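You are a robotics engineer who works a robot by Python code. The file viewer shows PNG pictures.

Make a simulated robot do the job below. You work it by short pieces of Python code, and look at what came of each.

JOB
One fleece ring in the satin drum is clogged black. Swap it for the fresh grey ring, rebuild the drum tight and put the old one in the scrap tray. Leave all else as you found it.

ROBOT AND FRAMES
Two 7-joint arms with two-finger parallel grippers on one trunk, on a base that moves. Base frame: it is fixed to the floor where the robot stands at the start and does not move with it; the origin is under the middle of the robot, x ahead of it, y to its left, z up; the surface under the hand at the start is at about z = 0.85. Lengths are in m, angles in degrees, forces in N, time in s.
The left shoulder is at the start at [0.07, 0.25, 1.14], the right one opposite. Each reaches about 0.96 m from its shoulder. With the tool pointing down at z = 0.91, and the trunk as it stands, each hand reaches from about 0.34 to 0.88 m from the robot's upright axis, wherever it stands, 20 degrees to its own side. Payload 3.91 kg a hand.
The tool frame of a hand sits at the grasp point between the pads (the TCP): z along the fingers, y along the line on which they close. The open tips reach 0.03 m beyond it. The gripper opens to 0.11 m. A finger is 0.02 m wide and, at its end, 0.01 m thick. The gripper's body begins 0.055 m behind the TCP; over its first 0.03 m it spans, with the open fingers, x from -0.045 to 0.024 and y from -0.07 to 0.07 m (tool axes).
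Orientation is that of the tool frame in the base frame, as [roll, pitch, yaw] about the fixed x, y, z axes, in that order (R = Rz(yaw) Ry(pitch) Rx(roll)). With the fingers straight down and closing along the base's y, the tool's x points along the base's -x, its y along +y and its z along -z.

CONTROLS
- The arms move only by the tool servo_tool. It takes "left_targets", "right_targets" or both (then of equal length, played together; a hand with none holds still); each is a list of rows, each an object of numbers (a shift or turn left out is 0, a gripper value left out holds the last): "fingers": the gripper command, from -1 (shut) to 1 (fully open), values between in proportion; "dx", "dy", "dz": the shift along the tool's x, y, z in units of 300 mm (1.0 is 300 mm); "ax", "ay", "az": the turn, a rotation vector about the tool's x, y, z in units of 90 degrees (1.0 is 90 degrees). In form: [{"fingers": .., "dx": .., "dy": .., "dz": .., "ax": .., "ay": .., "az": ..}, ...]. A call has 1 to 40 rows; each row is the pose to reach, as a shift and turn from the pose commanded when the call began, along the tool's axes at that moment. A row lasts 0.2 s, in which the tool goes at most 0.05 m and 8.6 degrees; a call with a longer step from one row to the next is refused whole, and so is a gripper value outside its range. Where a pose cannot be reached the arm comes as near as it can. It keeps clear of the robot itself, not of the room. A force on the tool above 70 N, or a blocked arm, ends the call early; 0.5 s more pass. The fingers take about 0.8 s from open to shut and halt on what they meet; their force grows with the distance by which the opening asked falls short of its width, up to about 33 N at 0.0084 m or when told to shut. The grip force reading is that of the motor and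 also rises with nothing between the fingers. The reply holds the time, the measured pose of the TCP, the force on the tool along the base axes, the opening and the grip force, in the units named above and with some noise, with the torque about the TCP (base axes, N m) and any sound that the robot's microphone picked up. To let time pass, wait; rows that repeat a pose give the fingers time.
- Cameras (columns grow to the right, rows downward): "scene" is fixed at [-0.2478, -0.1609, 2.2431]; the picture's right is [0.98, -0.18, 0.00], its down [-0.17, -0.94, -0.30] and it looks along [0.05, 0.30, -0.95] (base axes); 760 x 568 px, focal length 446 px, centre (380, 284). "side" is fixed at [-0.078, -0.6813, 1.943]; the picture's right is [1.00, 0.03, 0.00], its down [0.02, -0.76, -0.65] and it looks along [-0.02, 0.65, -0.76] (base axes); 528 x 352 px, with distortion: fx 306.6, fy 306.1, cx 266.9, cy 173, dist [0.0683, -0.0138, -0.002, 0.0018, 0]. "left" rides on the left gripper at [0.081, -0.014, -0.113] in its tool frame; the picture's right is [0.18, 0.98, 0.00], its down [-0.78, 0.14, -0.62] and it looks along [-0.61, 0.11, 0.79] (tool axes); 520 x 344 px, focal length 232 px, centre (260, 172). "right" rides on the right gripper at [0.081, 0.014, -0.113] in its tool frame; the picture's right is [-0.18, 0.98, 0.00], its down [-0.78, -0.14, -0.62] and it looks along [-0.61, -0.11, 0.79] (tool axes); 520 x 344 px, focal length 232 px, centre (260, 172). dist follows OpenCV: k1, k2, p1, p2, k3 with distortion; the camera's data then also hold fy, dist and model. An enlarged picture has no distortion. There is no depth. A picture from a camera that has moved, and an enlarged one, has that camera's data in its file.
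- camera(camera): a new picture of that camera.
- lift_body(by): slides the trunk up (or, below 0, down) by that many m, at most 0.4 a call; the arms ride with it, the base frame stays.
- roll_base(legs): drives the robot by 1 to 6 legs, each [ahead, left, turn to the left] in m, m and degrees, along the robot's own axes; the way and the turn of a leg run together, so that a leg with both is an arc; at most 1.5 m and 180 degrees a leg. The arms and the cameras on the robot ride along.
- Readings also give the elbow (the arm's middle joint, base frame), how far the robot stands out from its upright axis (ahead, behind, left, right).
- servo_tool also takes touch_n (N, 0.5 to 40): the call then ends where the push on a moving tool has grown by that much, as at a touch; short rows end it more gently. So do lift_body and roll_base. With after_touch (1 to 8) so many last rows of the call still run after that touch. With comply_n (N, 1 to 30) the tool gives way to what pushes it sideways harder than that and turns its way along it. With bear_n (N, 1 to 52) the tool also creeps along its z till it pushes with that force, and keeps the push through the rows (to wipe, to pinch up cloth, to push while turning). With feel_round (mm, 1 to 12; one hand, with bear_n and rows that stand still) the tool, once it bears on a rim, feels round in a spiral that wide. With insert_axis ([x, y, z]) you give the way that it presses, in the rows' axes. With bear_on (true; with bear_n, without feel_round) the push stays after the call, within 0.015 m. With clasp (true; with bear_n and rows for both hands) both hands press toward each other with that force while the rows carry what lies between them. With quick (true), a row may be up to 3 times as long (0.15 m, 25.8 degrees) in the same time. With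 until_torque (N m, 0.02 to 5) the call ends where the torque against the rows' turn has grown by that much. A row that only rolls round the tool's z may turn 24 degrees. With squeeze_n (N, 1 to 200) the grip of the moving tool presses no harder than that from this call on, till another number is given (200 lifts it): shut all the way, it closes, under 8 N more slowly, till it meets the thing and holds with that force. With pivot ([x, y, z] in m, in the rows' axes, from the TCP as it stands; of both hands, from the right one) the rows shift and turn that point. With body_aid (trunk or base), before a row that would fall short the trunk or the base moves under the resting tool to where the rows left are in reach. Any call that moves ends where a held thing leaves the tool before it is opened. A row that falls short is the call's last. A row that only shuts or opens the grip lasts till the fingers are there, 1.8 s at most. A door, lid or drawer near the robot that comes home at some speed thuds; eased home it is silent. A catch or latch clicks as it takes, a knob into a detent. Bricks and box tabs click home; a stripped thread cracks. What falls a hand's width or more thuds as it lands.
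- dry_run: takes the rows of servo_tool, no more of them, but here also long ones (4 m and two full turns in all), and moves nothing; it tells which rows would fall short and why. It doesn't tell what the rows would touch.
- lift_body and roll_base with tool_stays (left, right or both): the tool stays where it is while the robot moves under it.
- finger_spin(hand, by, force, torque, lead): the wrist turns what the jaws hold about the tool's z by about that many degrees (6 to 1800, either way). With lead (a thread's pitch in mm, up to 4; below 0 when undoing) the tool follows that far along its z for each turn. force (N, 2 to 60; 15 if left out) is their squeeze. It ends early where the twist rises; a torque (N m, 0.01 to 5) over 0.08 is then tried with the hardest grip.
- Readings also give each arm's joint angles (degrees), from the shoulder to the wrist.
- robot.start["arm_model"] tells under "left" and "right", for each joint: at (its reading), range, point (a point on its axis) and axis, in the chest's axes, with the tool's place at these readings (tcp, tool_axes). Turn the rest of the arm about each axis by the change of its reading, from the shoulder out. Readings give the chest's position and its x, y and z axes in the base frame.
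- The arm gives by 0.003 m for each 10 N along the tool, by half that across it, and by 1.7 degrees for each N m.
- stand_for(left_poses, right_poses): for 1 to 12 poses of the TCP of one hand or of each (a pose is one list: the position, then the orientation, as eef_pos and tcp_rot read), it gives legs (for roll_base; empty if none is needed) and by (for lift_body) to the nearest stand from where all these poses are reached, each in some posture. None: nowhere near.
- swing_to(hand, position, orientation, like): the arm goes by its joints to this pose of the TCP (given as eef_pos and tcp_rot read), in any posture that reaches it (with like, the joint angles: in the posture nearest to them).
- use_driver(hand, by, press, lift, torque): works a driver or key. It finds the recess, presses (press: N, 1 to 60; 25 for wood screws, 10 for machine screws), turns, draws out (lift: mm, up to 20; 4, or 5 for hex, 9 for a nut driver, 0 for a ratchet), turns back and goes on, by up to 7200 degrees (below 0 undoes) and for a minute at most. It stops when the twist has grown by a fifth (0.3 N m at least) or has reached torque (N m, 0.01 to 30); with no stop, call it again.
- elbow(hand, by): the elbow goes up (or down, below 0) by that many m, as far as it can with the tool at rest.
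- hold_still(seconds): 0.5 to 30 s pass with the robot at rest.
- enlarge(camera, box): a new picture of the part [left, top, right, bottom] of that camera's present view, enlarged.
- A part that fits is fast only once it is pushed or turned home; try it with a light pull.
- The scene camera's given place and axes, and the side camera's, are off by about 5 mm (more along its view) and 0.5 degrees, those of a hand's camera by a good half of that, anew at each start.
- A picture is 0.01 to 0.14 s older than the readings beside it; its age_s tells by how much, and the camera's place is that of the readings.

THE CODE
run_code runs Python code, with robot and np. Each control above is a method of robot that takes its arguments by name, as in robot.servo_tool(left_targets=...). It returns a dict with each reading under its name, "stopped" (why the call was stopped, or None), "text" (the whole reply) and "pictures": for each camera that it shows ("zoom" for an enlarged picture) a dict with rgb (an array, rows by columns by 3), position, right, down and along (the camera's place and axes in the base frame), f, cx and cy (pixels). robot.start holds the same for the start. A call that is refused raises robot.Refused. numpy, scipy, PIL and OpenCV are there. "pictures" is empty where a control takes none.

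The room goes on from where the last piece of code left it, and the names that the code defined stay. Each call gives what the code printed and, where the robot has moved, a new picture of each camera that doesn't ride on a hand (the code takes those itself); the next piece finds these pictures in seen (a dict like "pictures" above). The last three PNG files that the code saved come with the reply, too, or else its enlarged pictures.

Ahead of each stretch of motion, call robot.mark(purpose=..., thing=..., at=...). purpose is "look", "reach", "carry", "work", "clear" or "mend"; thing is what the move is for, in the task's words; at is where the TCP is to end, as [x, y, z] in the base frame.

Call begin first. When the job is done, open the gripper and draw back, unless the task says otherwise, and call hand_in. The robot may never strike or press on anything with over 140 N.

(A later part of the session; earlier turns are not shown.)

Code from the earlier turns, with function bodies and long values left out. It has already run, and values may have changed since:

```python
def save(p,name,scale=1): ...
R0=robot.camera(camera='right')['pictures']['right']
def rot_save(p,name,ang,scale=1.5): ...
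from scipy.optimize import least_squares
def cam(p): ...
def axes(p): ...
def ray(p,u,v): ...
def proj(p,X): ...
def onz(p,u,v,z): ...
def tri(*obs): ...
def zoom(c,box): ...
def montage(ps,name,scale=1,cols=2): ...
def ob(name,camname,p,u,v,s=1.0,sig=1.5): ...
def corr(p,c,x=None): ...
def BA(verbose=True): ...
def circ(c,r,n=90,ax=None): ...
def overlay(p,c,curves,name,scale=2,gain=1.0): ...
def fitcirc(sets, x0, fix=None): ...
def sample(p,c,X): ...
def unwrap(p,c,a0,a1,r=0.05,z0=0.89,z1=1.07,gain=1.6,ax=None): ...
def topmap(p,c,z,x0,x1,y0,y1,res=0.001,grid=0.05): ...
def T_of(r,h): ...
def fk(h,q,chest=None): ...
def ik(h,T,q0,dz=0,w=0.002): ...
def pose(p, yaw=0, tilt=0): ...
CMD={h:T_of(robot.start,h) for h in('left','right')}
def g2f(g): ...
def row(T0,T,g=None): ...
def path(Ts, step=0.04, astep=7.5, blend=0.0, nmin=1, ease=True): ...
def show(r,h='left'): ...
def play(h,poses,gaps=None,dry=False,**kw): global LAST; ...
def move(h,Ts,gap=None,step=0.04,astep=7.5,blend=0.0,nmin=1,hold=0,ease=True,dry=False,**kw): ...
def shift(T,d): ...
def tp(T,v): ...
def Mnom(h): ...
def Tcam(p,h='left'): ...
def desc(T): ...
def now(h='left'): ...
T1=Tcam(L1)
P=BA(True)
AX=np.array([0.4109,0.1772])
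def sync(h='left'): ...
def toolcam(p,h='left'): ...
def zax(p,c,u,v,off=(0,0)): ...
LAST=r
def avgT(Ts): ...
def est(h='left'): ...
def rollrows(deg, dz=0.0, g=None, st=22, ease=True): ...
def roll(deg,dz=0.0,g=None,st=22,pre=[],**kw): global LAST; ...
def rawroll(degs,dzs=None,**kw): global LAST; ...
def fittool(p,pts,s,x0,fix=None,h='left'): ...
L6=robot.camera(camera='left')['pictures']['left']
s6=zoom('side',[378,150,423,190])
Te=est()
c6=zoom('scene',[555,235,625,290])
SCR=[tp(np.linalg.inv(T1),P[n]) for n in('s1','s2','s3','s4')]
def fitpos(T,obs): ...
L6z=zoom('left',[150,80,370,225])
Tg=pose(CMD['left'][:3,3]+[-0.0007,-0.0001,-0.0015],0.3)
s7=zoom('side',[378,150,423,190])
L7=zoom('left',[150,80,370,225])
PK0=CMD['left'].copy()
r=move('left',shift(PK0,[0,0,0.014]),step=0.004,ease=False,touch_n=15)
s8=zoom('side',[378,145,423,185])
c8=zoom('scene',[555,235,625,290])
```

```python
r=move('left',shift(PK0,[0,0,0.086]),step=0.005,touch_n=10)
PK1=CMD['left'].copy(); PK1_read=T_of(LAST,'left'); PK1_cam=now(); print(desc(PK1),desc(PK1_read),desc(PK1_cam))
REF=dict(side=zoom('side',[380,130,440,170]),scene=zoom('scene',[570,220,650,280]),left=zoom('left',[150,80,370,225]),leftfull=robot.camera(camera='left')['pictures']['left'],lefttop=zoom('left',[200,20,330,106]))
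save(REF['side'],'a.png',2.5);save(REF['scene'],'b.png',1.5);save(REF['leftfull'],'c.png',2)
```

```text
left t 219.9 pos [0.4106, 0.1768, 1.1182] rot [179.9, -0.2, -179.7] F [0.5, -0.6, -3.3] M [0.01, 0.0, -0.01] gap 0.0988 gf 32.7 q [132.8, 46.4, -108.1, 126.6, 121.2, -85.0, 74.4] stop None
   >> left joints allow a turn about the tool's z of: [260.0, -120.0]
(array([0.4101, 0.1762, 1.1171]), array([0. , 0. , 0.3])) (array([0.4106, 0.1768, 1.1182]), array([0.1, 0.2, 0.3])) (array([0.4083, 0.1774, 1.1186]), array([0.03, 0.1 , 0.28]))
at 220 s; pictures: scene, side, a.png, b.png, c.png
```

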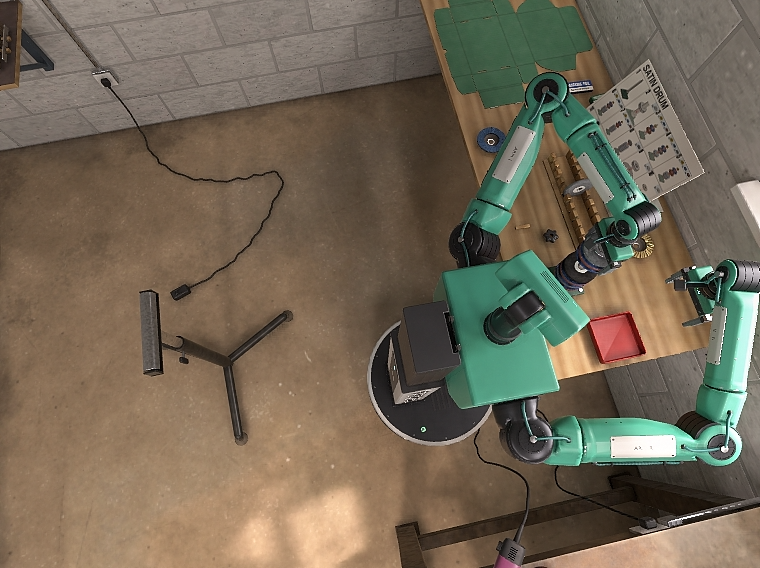

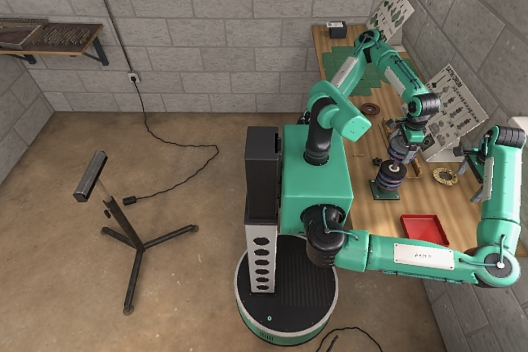

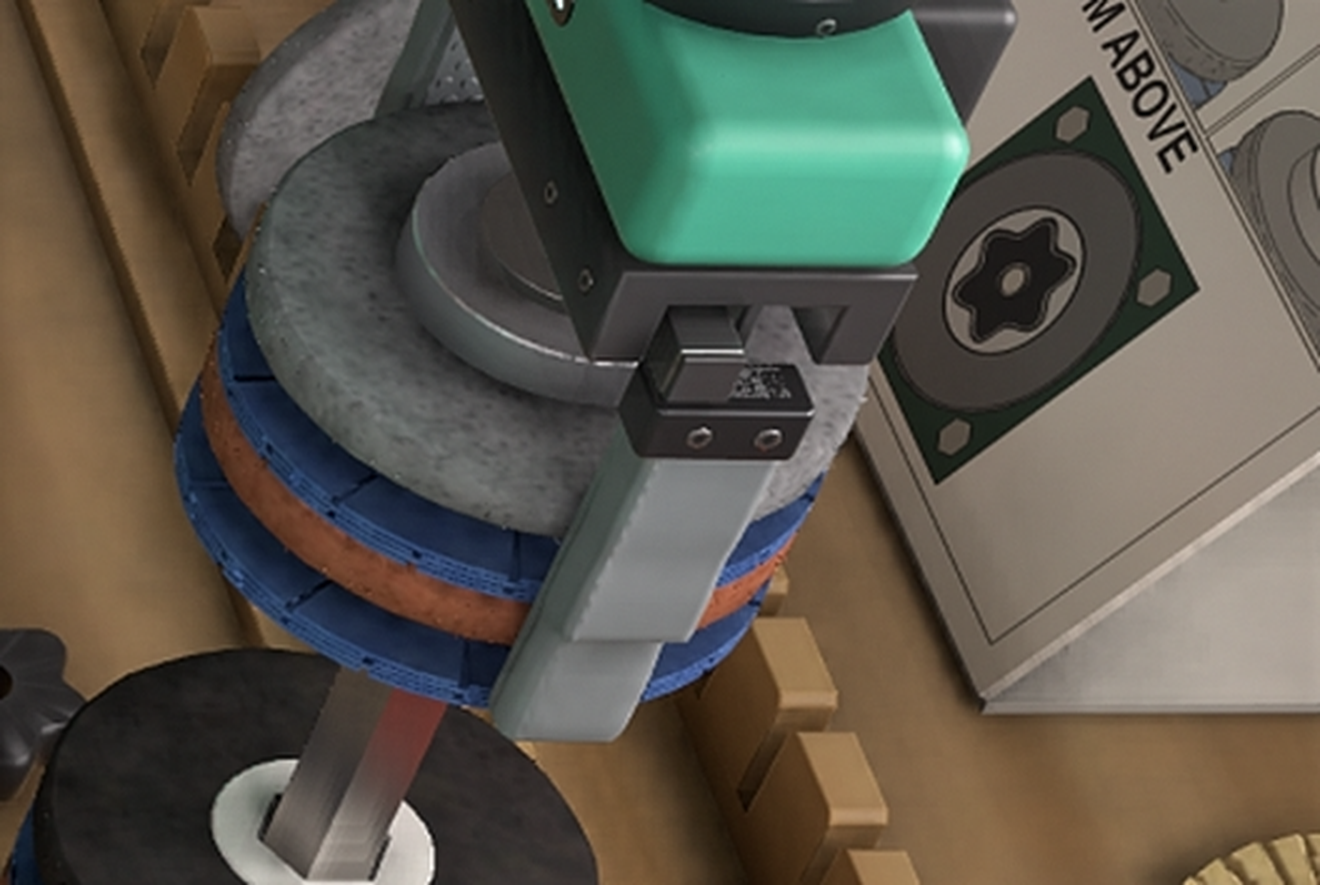

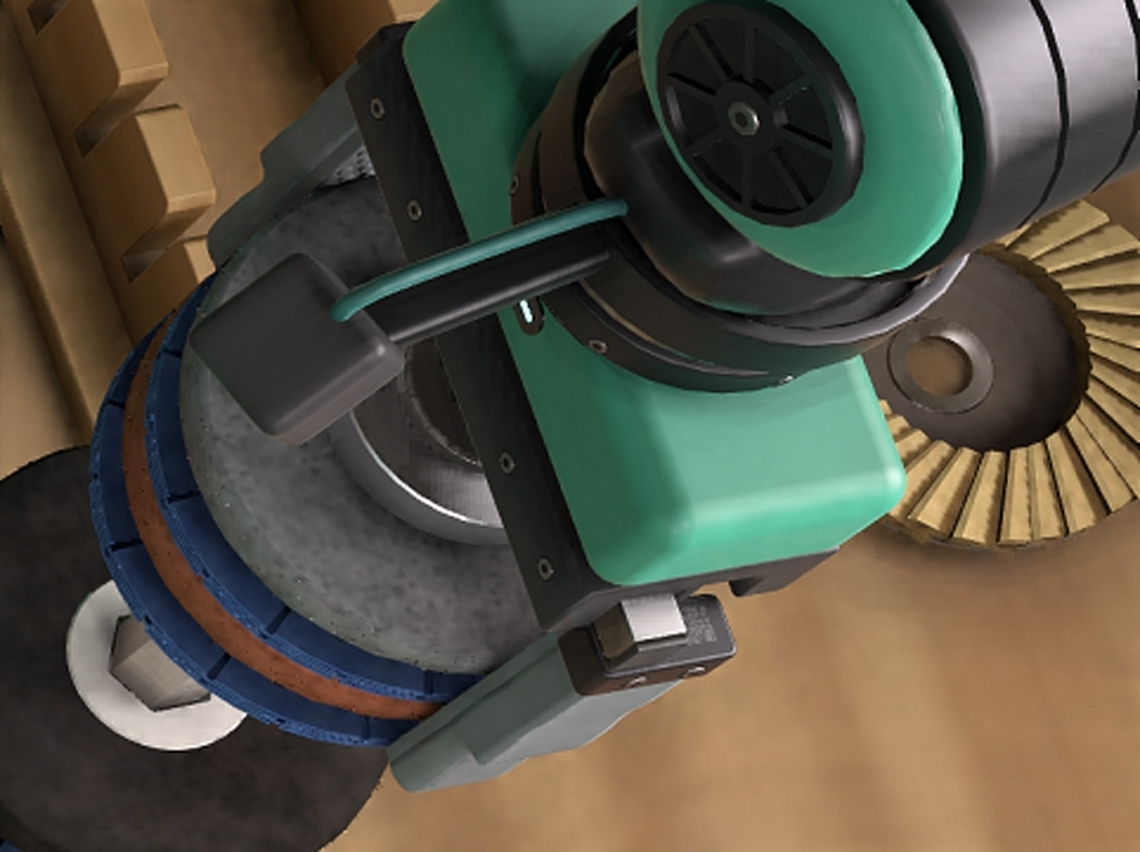

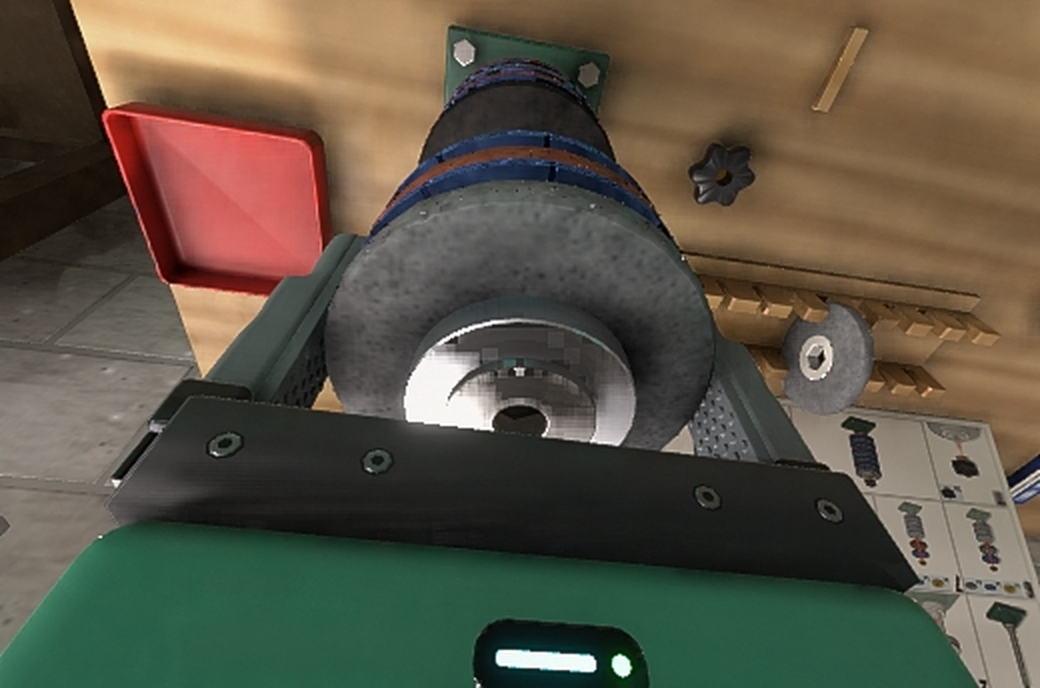

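```python
PP=np.array([0.385,0.495])
robot.mark(purpose='carry',thing='the pack of rings: set it on the bench',at=[*PP,0.882])
Ts=[shift(PK1,[0,0.02,0.010]),pose([0.403,0.30,1.115],0.3),pose([0.388,0.475,0.97],0.3),pose([*PP,0.92],0.3),pose([*PP,0.888],0.3)]
ps=path([CMD['left']]+Ts,step=0.025,blend=1.0); print(np.array([p[:3,3] for p in ps]))
r=play('left',ps)
r=move('left',shift(CMD['left'],[0,0,-0.012]),step=0.0012,ease=False,touch_n=3)
print(desc(now()),desc(CMD['left']))
L8=zoom('left',[150,80,370,225]); s8=zoom('side',[340,105,400,145]); montage([REF['left'],L8,s8],'a.png',1.5)
```

```text
[[0.4099 0.183  1.1188]
 [0.4094 0.1991 1.122 ]
 [0.4082 0.2227 1.123 ]
 [0.4066 0.2468 1.121 ]
 [0.405  0.2708 1.1176]
 [0.4033 0.2936 1.1115]
 [0.4017 0.3145 1.1008]
 [0.4001 0.334  1.0866]
 [0.3985 0.3529 1.0712]
 [0.3969 0.3717 1.0556]
 [0.3952 0.3905 1.04  ]
 [0.3936 0.4093 1.0244]
 [0.392  0.4281 1.0088]
 [0.3904 0.4466 0.993 ]
 [0.3888 0.4637 0.9762]
 [0.3874 0.4775 0.957 ]
 [0.3862 0.487  0.9352]
 [0.3854 0.4925 0.912 ]
 [0.3851 0.4944 0.8952]
 [0.385  0.495  0.888 ]]
left t 224.4 pos [0.3861, 0.4955, 0.8869] rot [179.9, -0.2, -179.7] F [0.4, 0.1, -2.4] M [0.01, 0.01, 0.01] gap 0.0988 gf 32.6 q [115.2, 96.4, -123.7, 123.4, 82.7, -84.2, 28.4] stop None
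   >> left joints allow a turn about the tool's z of: [200.0, -140.0]
left t 226.2 pos [0.3854, 0.4954, 0.8831] rot [179.9, -0.2, -179.7] F [0.0, 0.0, -1.2] M [0.03, -0.03, -0.02] gap 0.0988 gf 33.3 q [114.5, 96.4, -123.9, 123.4, 82.3, -83.5, 28.5] stop stopped in row 7 (left hand): the force on the tool changed by as much as was asked; the commanded pose now lies on the row's line, as far along as the tool got
   >> left joints allow a turn about the tool's z of: [200.0, -140.0] | stopped in row 7 (left hand): the force on the tool changed by as much as was asked; the commanded pose now lies on the row's line, as far along as the tool got
(array([0.3846, 0.4932, 0.8821]), array([-0.03,  0.06,  0.26])) (array([0.3854, 0.4954, 0.8831]), array([0.1, 0.2, 0.3]))
at 226 s; pictures: scene, side, a.png
```

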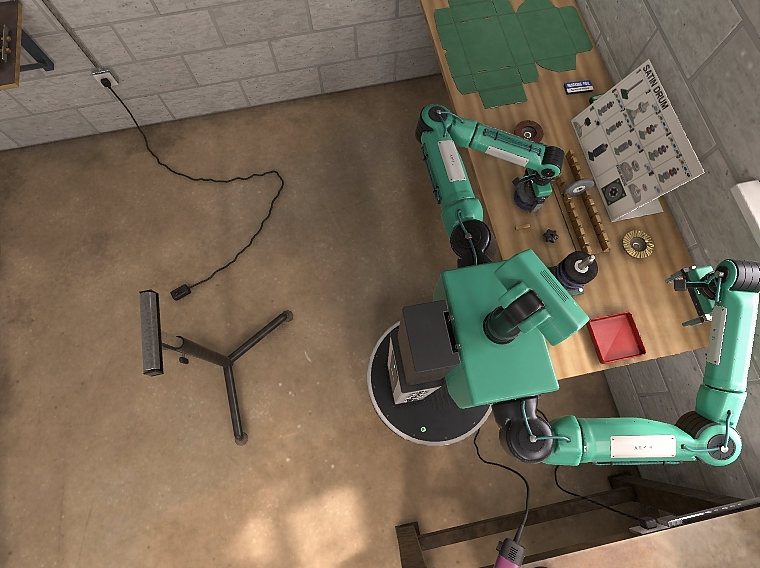

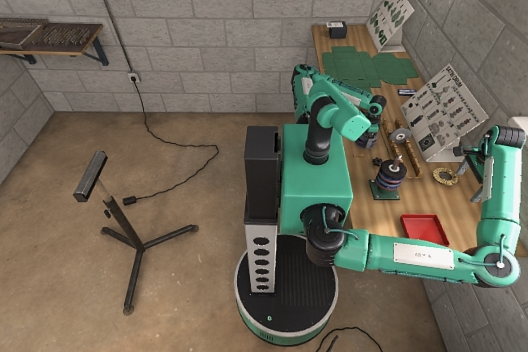

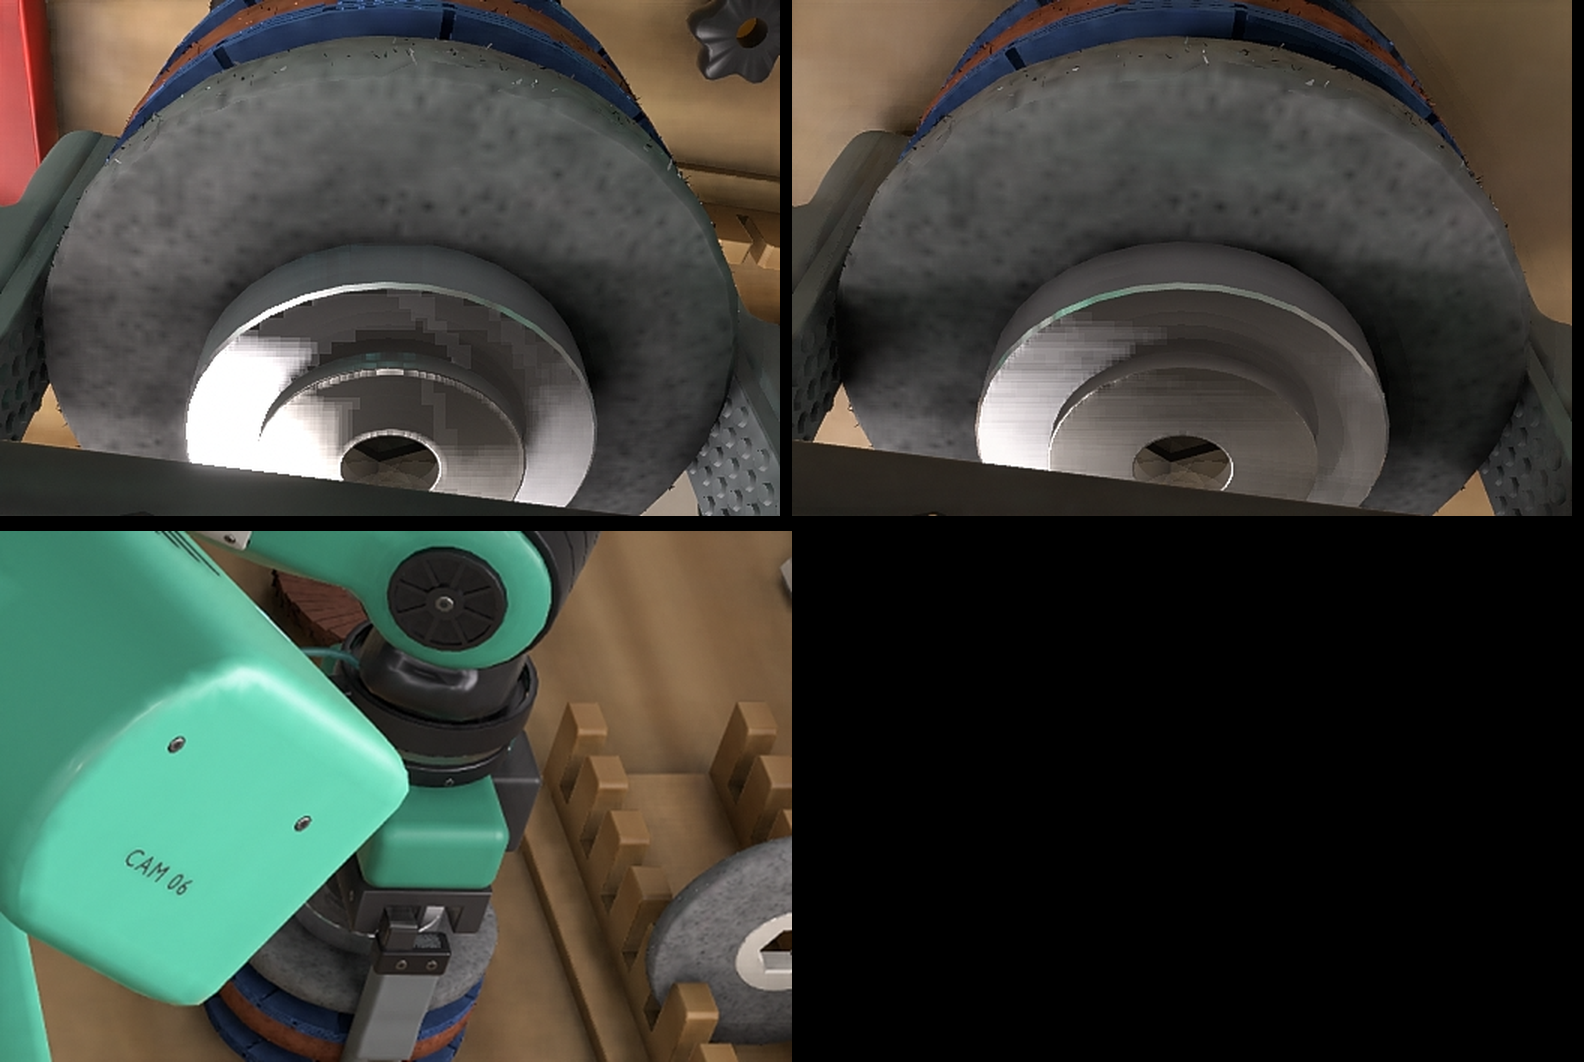

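```python
CMD['left']=pose([*PP,0.8824],0.3)
robot.mark(purpose='clear',thing='the pack of rings',at=[*PP,0.8824])
r=play('left',[CMD['left']]*2,[0.11,0.11])
PT=CMD['left'].copy()
REFT=dict(left=zoom('left',[150,80,370,225]),full=robot.camera(camera='left')['pictures']['left'],read=T_of(LAST,'left'),cam=now())
sh_s=zoom('side',[378,150,418,185]); sh_c=zoom('scene',[556,246,606,292])
save(sh_s,'a.png',2.5); save(sh_c,'b.png',1.7); montage([L8,REFT['left']],'c.png',1.5)
```

```text
left t 227.0 pos [0.3868, 0.4952, 0.8826] rot [179.9, -0.2, -179.7] F [-0.6, -0.2, -0.3] M [0.0, -0.01, -0.04] gap 0.1098 gf 0.0 q [114.5, 96.2, -124.0, 123.2, 82.4, -83.3, 28.5] stop None
   >> left joints allow a turn about the tool's z of: [200.0, -140.0]
at 227 s; pictures: scene, side, a.png, b.png, c.png
```

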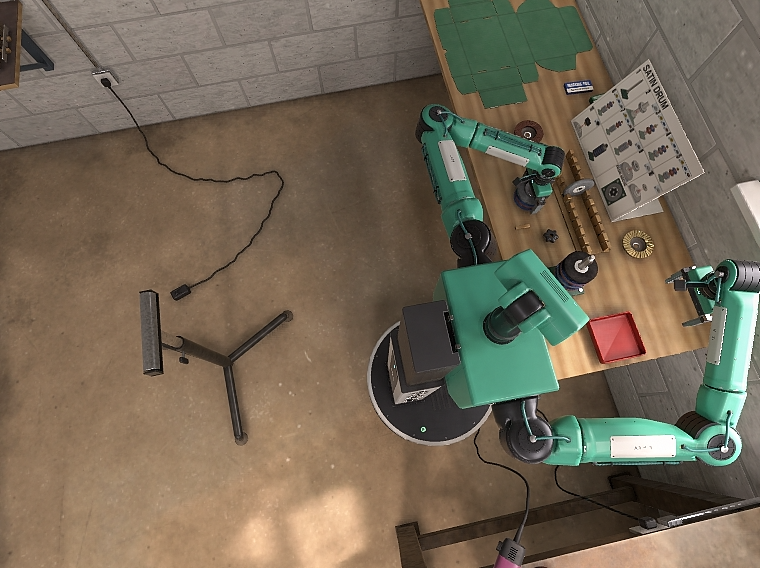

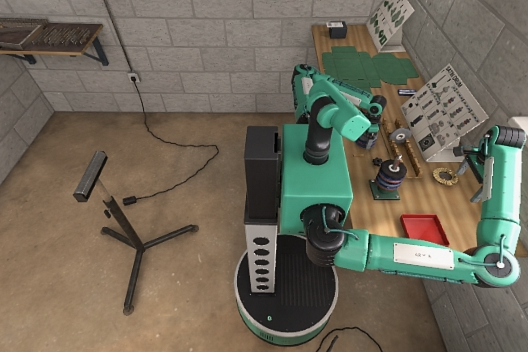

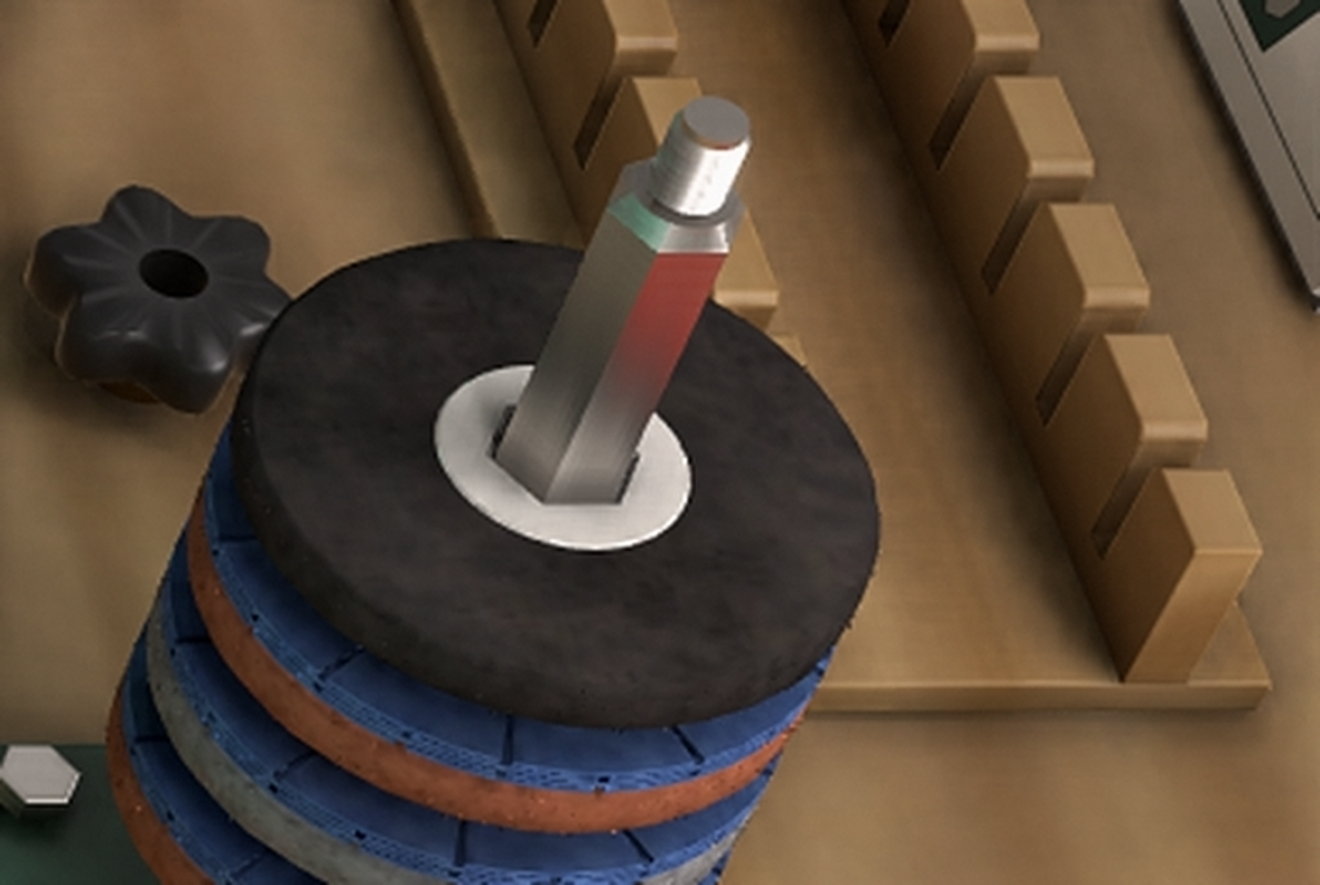

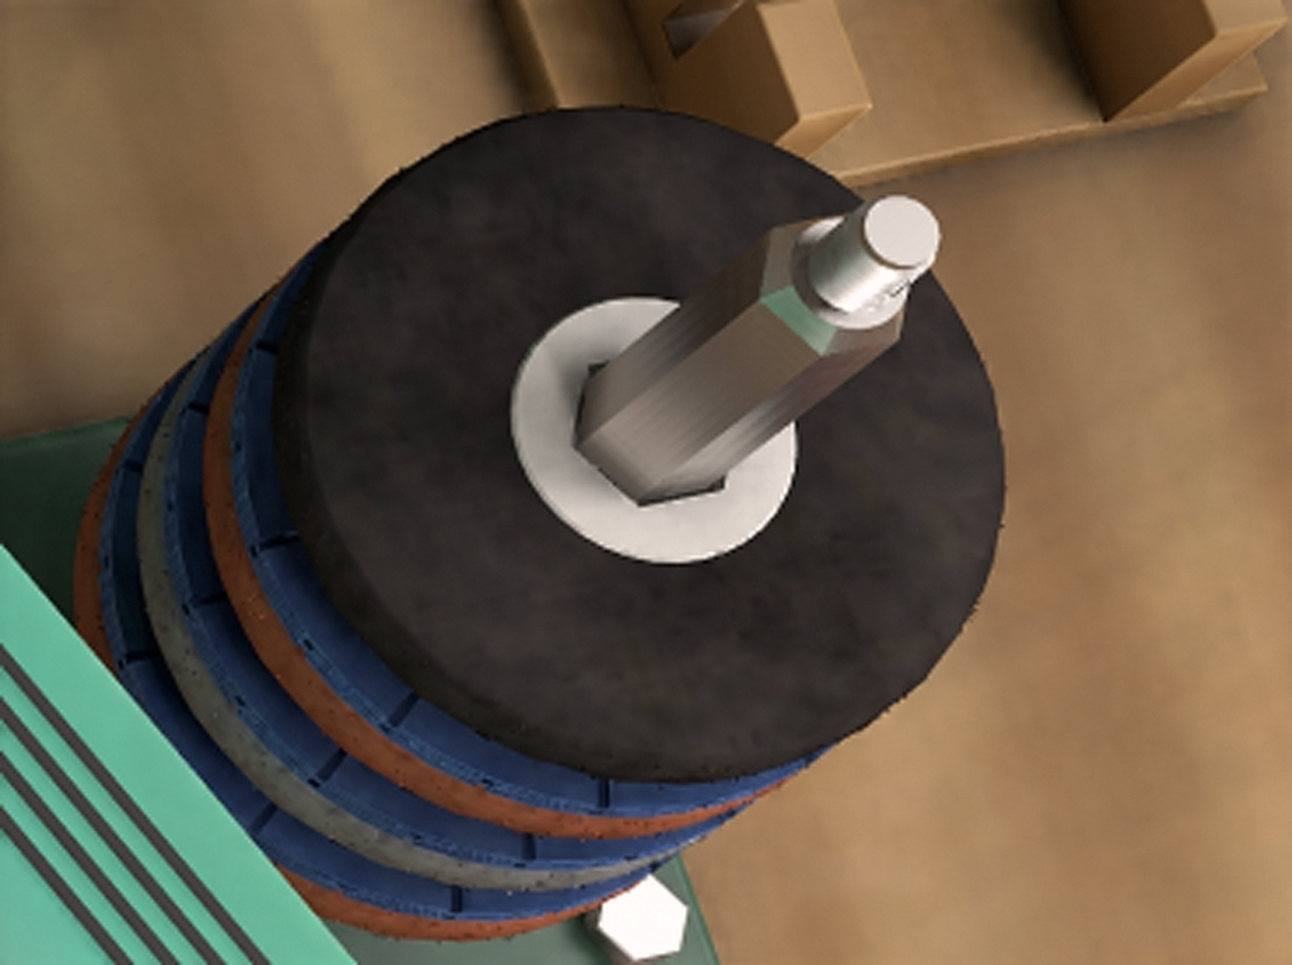

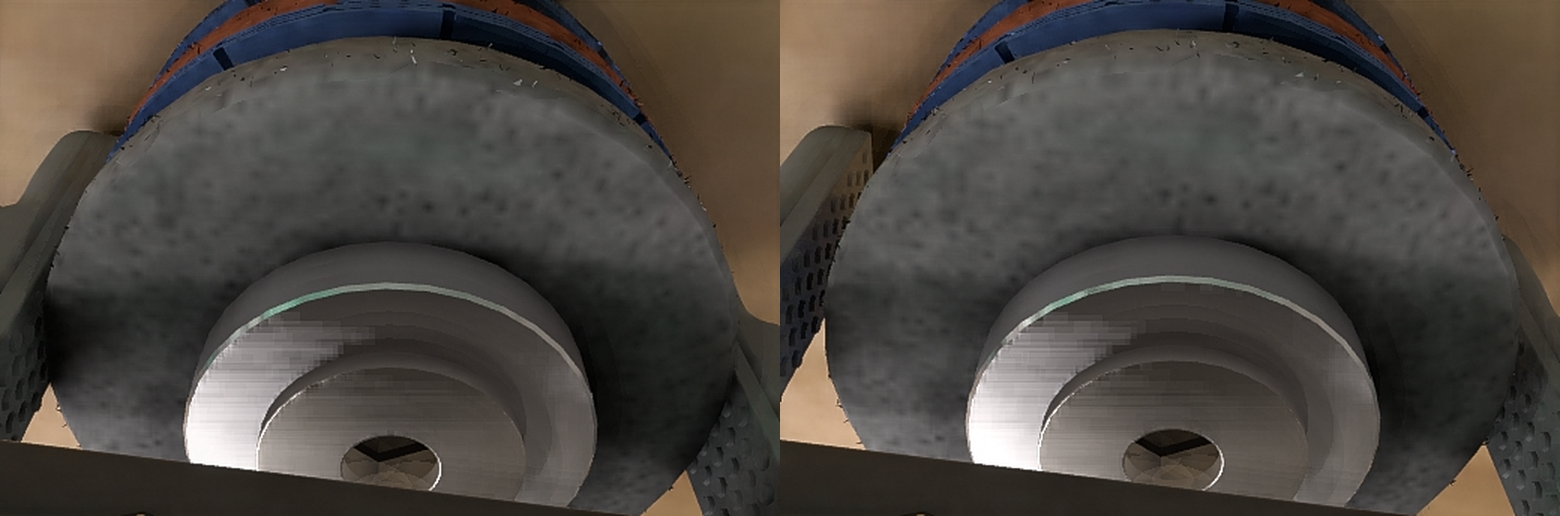

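```python
q1,q2=corr(sh_s,'side'),corr(sh_c,'scene')
for a,b in zip([(607,211),(656,252),(727,253)],[(763,298),(822,357),(895,337)]):
    X,e=tri((q1,a[0]/2.5,a[1]/2.5),(q2,b[0]/1.7,b[1]/1.7)); d=X[:2]-AX; print(X,np.hypot(*d).round(4),np.degrees(np.arctan2(d[1],d[0])).round(1))
print('stud',tri((q1,717/2.5,121/2.5),(q2,901/1.7,231/1.7)))
print('hub',fitcirc([(sh_s,'side',[(435,435),(460,497),(530,540),(600,549),(665,530),(691,480),(670,425),(470,380),(520,366)],2.5),(sh_c,'scene',[(512,410),(540,335),(630,297),(540,500),(620,556),(700,560),(770,520),(796,450)],1.7)],[.411,.177,1.0,.02]))
d=P['bolt']-P['bolt2']; print('base angle',np.degrees(np.arctan2(d[1],d[0])))
def gripT(c,yaw,tilt,zt=0.026):
    T=pose(c,yaw,tilt); T[:3,3]-=T[:3,2]*zt; return T
qr=np.array(LAST['right_joint angles'])
for yaw in(-45,-60,-75,-90,-120):
  for nm,c in(('grip',[*AX,.995]),('up',[*AX,1.095]),('tray',[.512,-.033,.86])):
    q,e,pts=ik('right',gripT(c,yaw,30),qr); print(yaw,nm,np.round(q),round(e,2),'elbow',pts[3].round(2),'wrist',pts[5].round(2))
```

```text
[0.4004 0.1771 1.057 ] 0.0105 -179.3
[0.405  0.1672 1.0583] 0.0116 -120.3
[0.4166 0.1686 1.0568] 0.0103 -56.6
stud (array([0.4109, 0.1773, 1.077 ]), [0.0001, 0.0001])
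hub (array([0.4106, 0.177 , 0.9998, 0.02  ]), array([-0.08,  0.6 ,  0.34, -0.33, -0.18, -0.09,  0.43, -0.1 ,  0.01, -0.45, -0.06,  0.02,  0.06,  0.03, -0.2 , -0.06,  0.06]))
base angle 1.2577015516434682
-45 grip [ 78.   3. -72.  96. -79.  87. -43.] 0.0 elbow [ 0.46 -0.25  1.07] wrist [0.49 0.1  1.18]
-45 up [ 90.   2. -68.  92. -69.  89. -41.] 0.0 elbow [ 0.47 -0.24  1.15] wrist [0.49 0.1  1.28]
-45 tray [ 67.  29. -72.  96. -81.  88. -71.] 0.0 elbow [ 0.4  -0.43  1.  ] wrist [ 0.59 -0.11  1.05]
-60 grip [ 76.   4. -69. 102. -87.  85. -25.] 0.0 elbow [ 0.46 -0.26  1.05] wrist [0.46 0.08 1.18]
-60 up [ 89.   4. -67.  98. -75.  85. -24.] 0.0 elbow [ 0.47 -0.26  1.14] wrist [0.46 0.08 1.28]
-60 tray [ 64.  32. -70. 101. -86.  82. -56.] 0.0 elbow [ 0.39 -0.45  0.99] wrist [ 0.57 -0.13  1.05]
-75 grip [ 71.   4. -66. 107. -98.  87.  -8.] 0.0 elbow [ 0.45 -0.26  1.02] wrist [0.44 0.07 1.18]
-75 up [ 86.   4. -65. 103. -84.  85.  -6.] 0.0 elbow [ 0.47 -0.26  1.12] wrist [0.44 0.07 1.28]
-75 tray [ 60.  34. -67. 107. -93.  78. -40.] 0.0 elbow [ 0.37 -0.46  0.98] wrist [ 0.54 -0.14  1.05]
-90 grip [  66.    2.  -62.  111. -110.   93.    7.] 0.0 elbow [ 0.44 -0.24  0.99] wrist [0.41 0.07 1.18]
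-90 up [ 83.   2. -61. 108. -95.  90.  12.] 0.0 elbow [ 0.47 -0.25  1.1 ] wrist [0.41 0.07 1.28]
-90 tray [  55.   34.  -61.  112. -103.   79.  -23.] 0.0 elbow [ 0.35 -0.46  0.95] wrist [ 0.51 -0.14  1.05]
-120 grip [  55.   -8.  -57.  116. -135.  111.   31.] 0.0 elbow [ 0.4  -0.18  0.93] wrist [0.36 0.08 1.18]
-120 up [  75.   -7.  -55.  112. -117.  109.   41.] 0.0 elbow [ 0.46 -0.19  1.05] wrist [0.36 0.08 1.28]
-120 tray [  37.   25.  -44.  121. -130.   93.    4.] 0.0 elbow [ 0.31 -0.4   0.85] wrist [ 0.46 -0.13  1.05]
at 227 s; pictures: none, as the robot has not moved
```

```python
CMD['right']=avgT([est('right'),T_of(robot.start,'right'),Tcam(R0,'right')]); print(desc(CMD['right']))
BG=gripT([0.4107,0.1771,0.995],-45,30)
def back(T,d):
    T=T.copy();T[:3,3]-=T[:3,2]*d;return T
robot.mark(purpose='reach',thing='clogged black ring',at=[float(x) for x in BG[:3,3]])
Ts=[avgT([CMD['right'],back(BG,0.12)]),back(BG,0.045)]
Ts=[shift(back(BG,0.10),[0.01,-0.01,0]),back(BG,0.045)]
move('right',Ts,blend=0.8,dry=True)
r=move('right',Ts,blend=0.8)
print(desc(CMD['right']),desc(now('right')),desc(T_of(r,'right')))
R1=zoom('right',[130,60,390,232]); 
Tr=now('right')
cur=[circ([*AX,1.0],.05),circ([*AX,1.0],.02),circ([*AX,1.077],.005)]+[np.array([tp(Tr,[x,s*.055,.03]) for x in(-.01,.01)]) for s in(1,-1)]
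overlay(R1,'right',cur,'a.png',2.2,1.2)
s9=zoom('side',[378,145,438,190]); overlay(s9,'side',cur,'b.png',2.2,1.2)
c9=zoom('scene',[555,235,635,295]); overlay(c9,'scene',cur,'c.png',1.5,1.2)
```

```text
(array([0.5778, 0.0055, 1.1258]), array([-0.06,  0.05, -0.01]))
every row is in reach
right t 230.2 pos [0.4359, 0.1493, 1.0578] rot [180.0, -30.1, 135.1] F [-0.5, 0.8, -0.2] M [0.03, -0.01, 0.02] gap 0.11 gf 0.0 q [90.0, 7.2, -78.3, 95.4, -67.2, 80.6, -46.4] stop None
   >> right joints allow a turn about the tool's z of: [280.0, -130.0]
(array([0.4358, 0.152 , 1.0565]), array([ -0.,  30., -45.])) (array([0.4363, 0.1502, 1.0561]), array([  0.01,  30.13, -44.87])) (array([0.4359, 0.1493, 1.0578]), array([  0. ,  30.1, -44.9]))
at 230 s; pictures: scene, side, a.png, b.png, c.png
```

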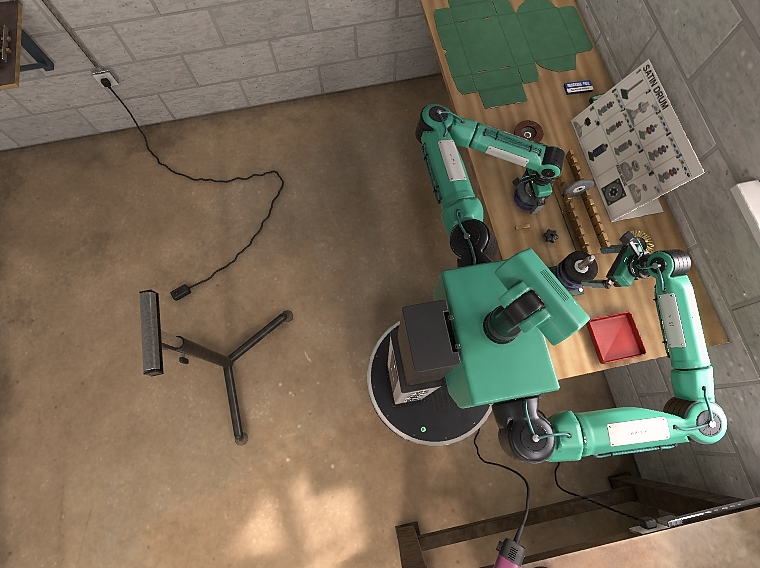

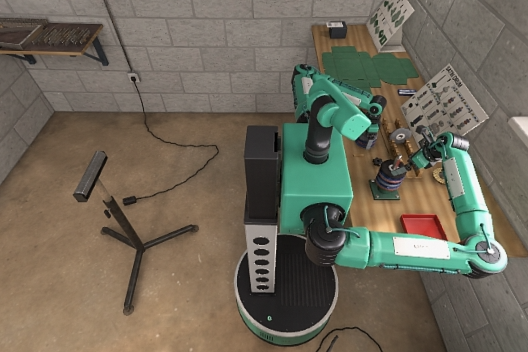

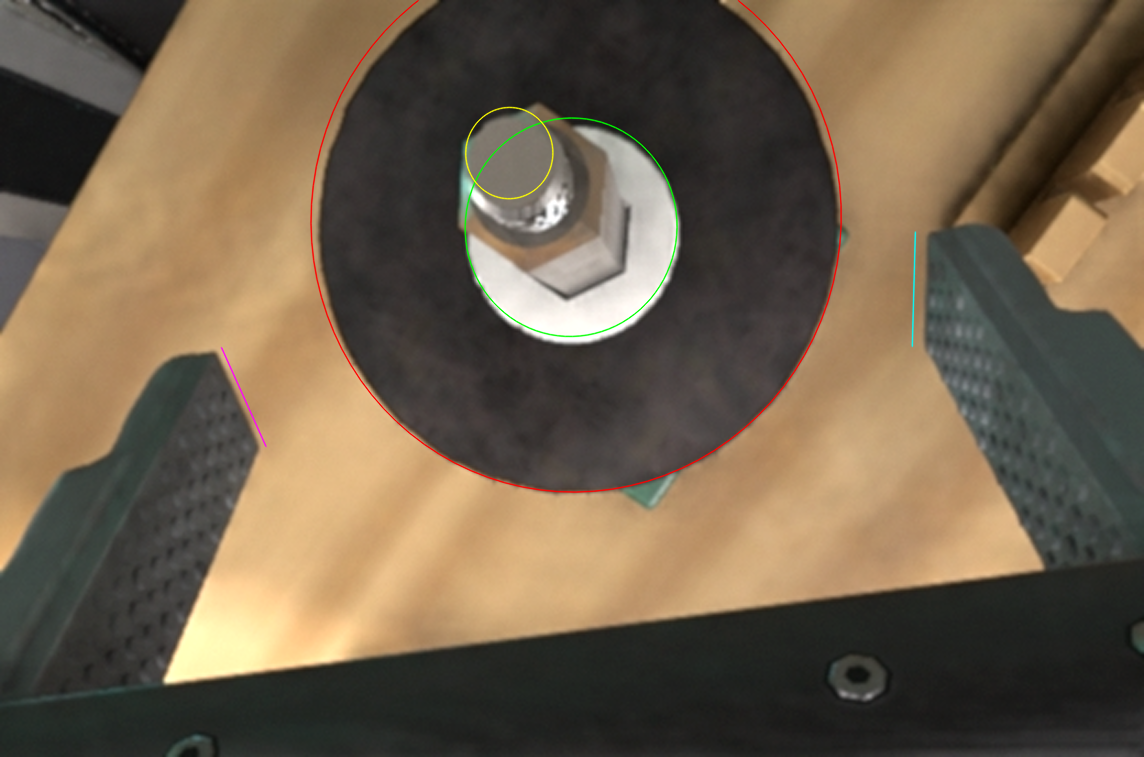

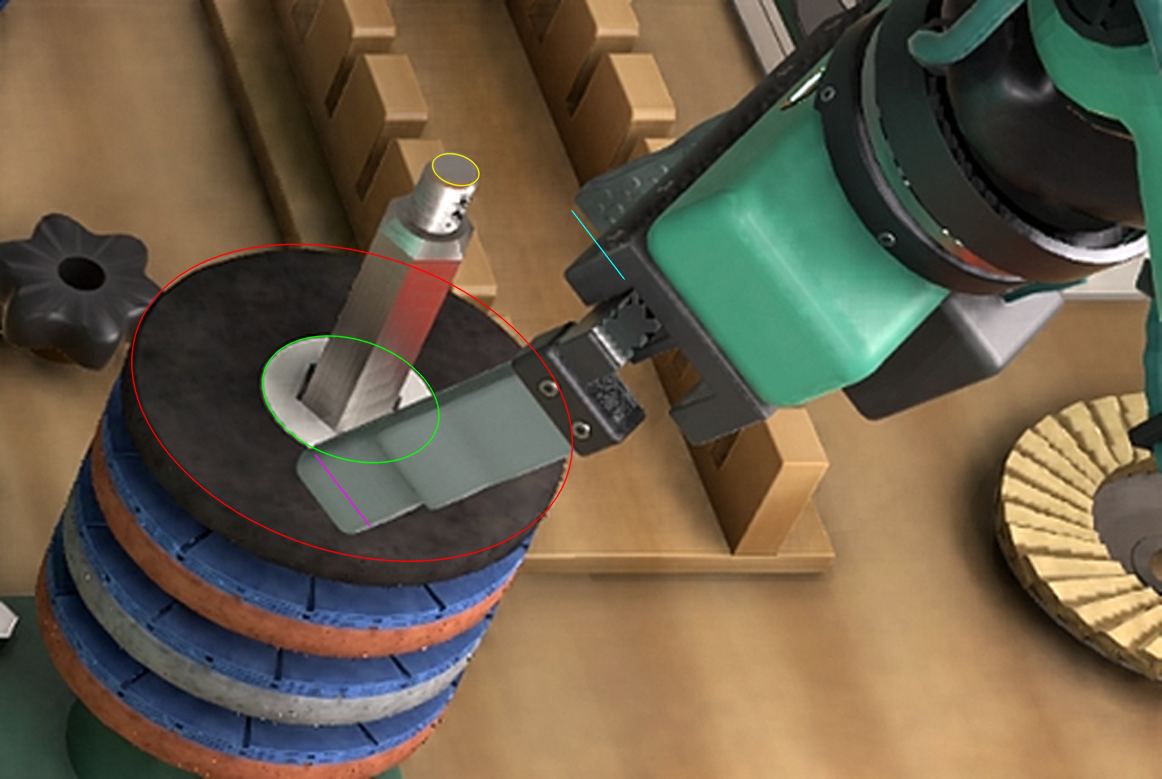

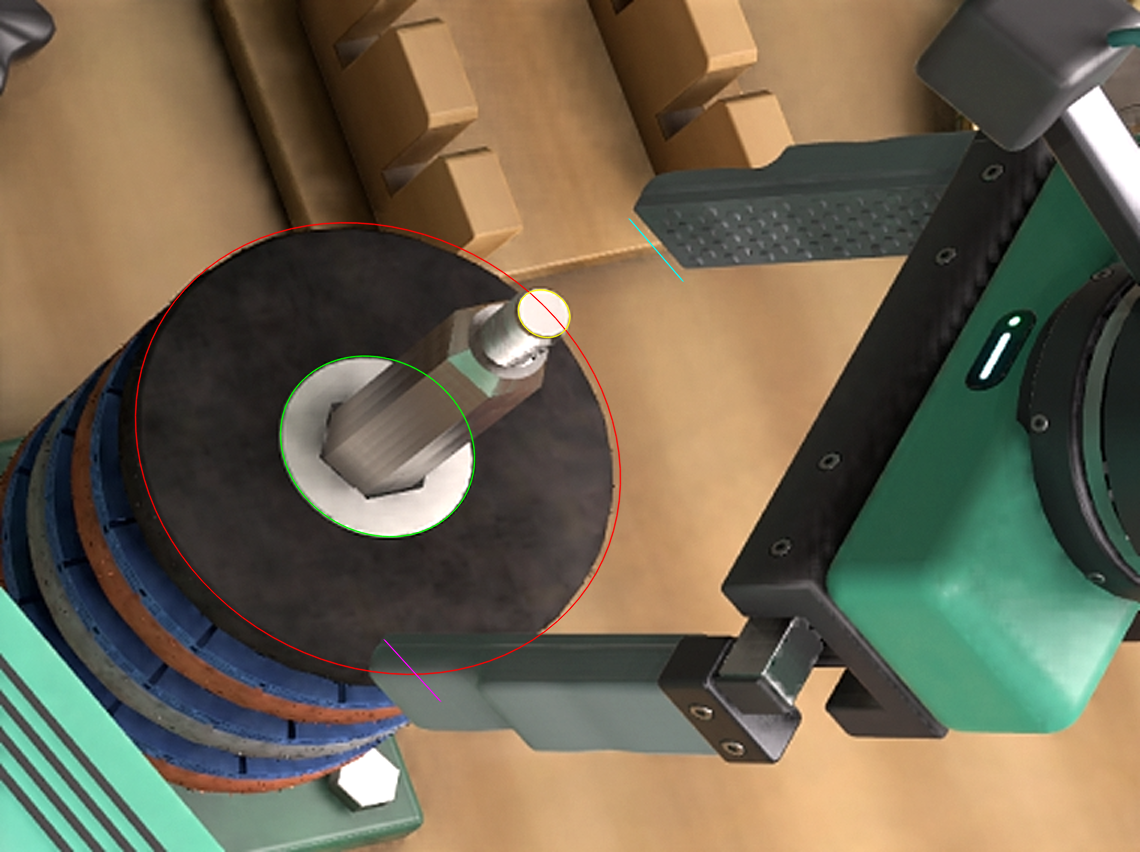

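```python
pos,e=fitpos(Tr,[(c9,'scene',SCR[i],uv,1.5) for i,uv in enumerate([(781,547),(829,461),(946,256),(993,171)])]+[(s9,'side',[.01,.0555,.03],(575,198),2.2)])
print(pos,e)
Te=est('right'); Te[:3,3]=0.5*Te[:3,3]+0.5*pos; print(desc(Te))
CMD['right']=Te
r=move('right',BG,step=0.015,touch_n=8)
s9=zoom('side',[378,150,438,195]); save(s9,'a.png',2)
R2=zoom('right',[130,60,390,232]); save(R2,'b.png',2)
```

```text
[0.4358 0.151  1.0587] [ 0.6 -0.2  1.3 -0.1 -0.3 -0.4 -0.2  0.2 -1.8  0.6]
(array([0.4359, 0.1504, 1.0579]), array([  0.  ,  30.11, -44.88]))
right t 232.6 pos [0.4203, 0.1684, 1.0174] rot [-179.9, -30.1, 135.1] F [-0.5, -0.2, 0.1] M [-0.03, -0.02, 0.0] gap 0.11 gf 0.1 q [87.2, 5.3, -81.2, 96.5, -70.9, 77.0, -45.0] stop None
   >> right joints allow a turn about the tool's z of: [270.0, -130.0]
at 233 s; pictures: scene, side, a.png, b.png
```

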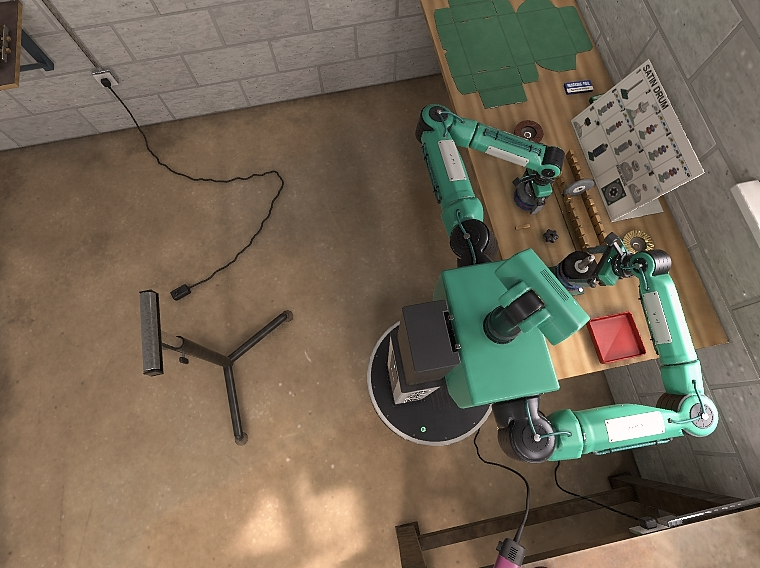

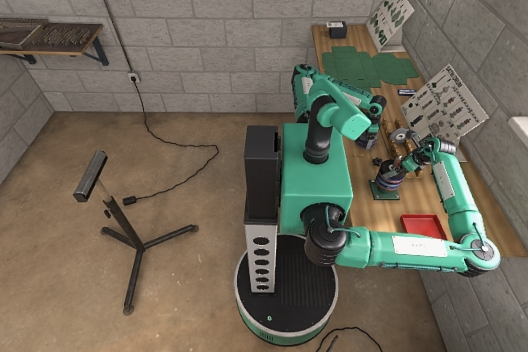

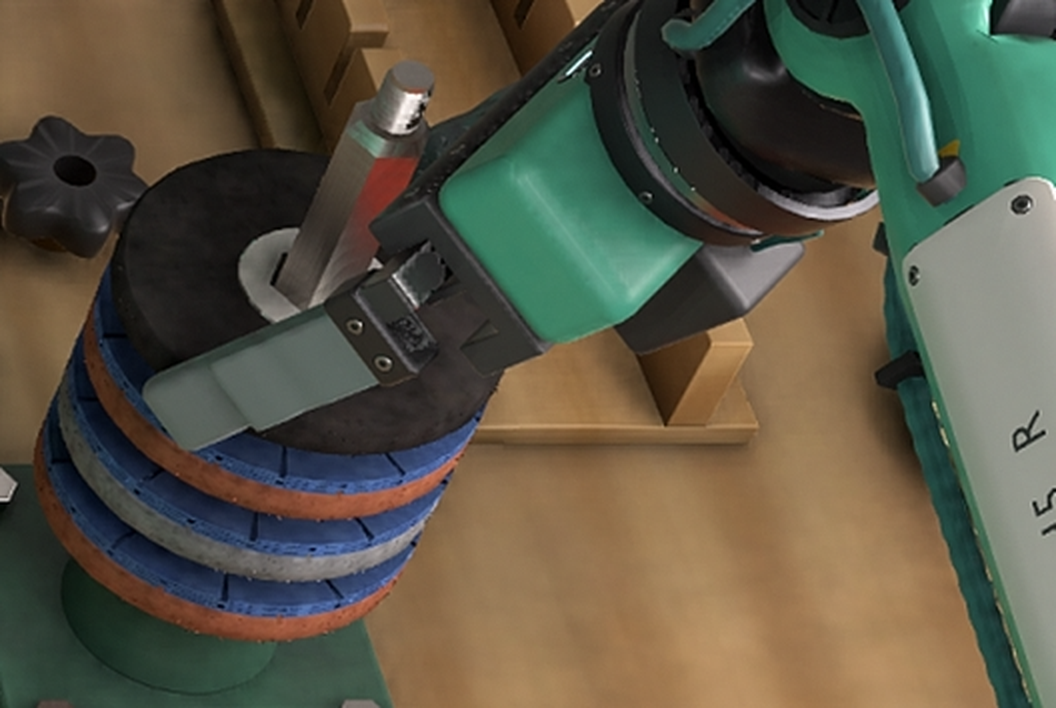

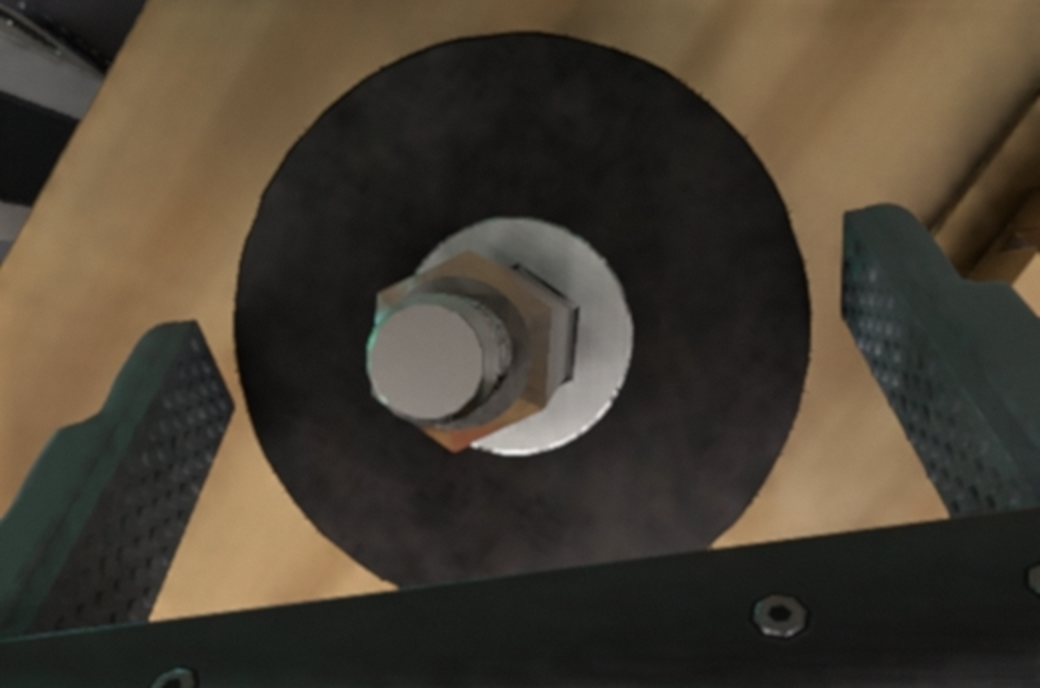

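```python
r=play('right',[CMD['right']]*6,[0.0]*6,squeeze_n=20); print(r.get('right_mean force'))
robot.mark(purpose='carry',thing='clogged black ring: off the shaft, toward the scrap tray',at=[0.521,-0.041,0.95])
r=move('right',shift(BG,[0,0,0.097]),step=0.005,touch_n=8)
s9=zoom('side',[378,135,448,195]); save(s9,'a.png',2)
R2=zoom('right',[130,60,390,232]); save(R2,'b.png',1.5)
```

```text
right t 234.4 pos [0.42, 0.1685, 1.0197] rot [-180.0, -29.7, 135.3] F [-0.3, -0.6, 0.0] M [0.02, 0.01, -0.01] gap 0.0992 gf 17.4 q [87.4, 5.2, -81.3, 96.7, -71.1, 77.1, -44.8] stop None
   >> right joints allow a turn about the tool's z of: [270.0, -130.0]
[-0.16, 0.13, 0.0]
right t 239.3 pos [0.4179, 0.169, 1.1147] rot [179.9, -29.7, 135.3] F [0.2, 0.2, 0.3] M [-0.01, 0.0, 0.02] gap 0.0992 gf 17.5 q [95.7, 4.0, -75.5, 93.6, -63.2, 82.5, -42.7] stop None
   >> right joints allow a turn about the tool's z of: [280.0, -130.0]
at 239 s; pictures: scene, side, a.png, b.png
```

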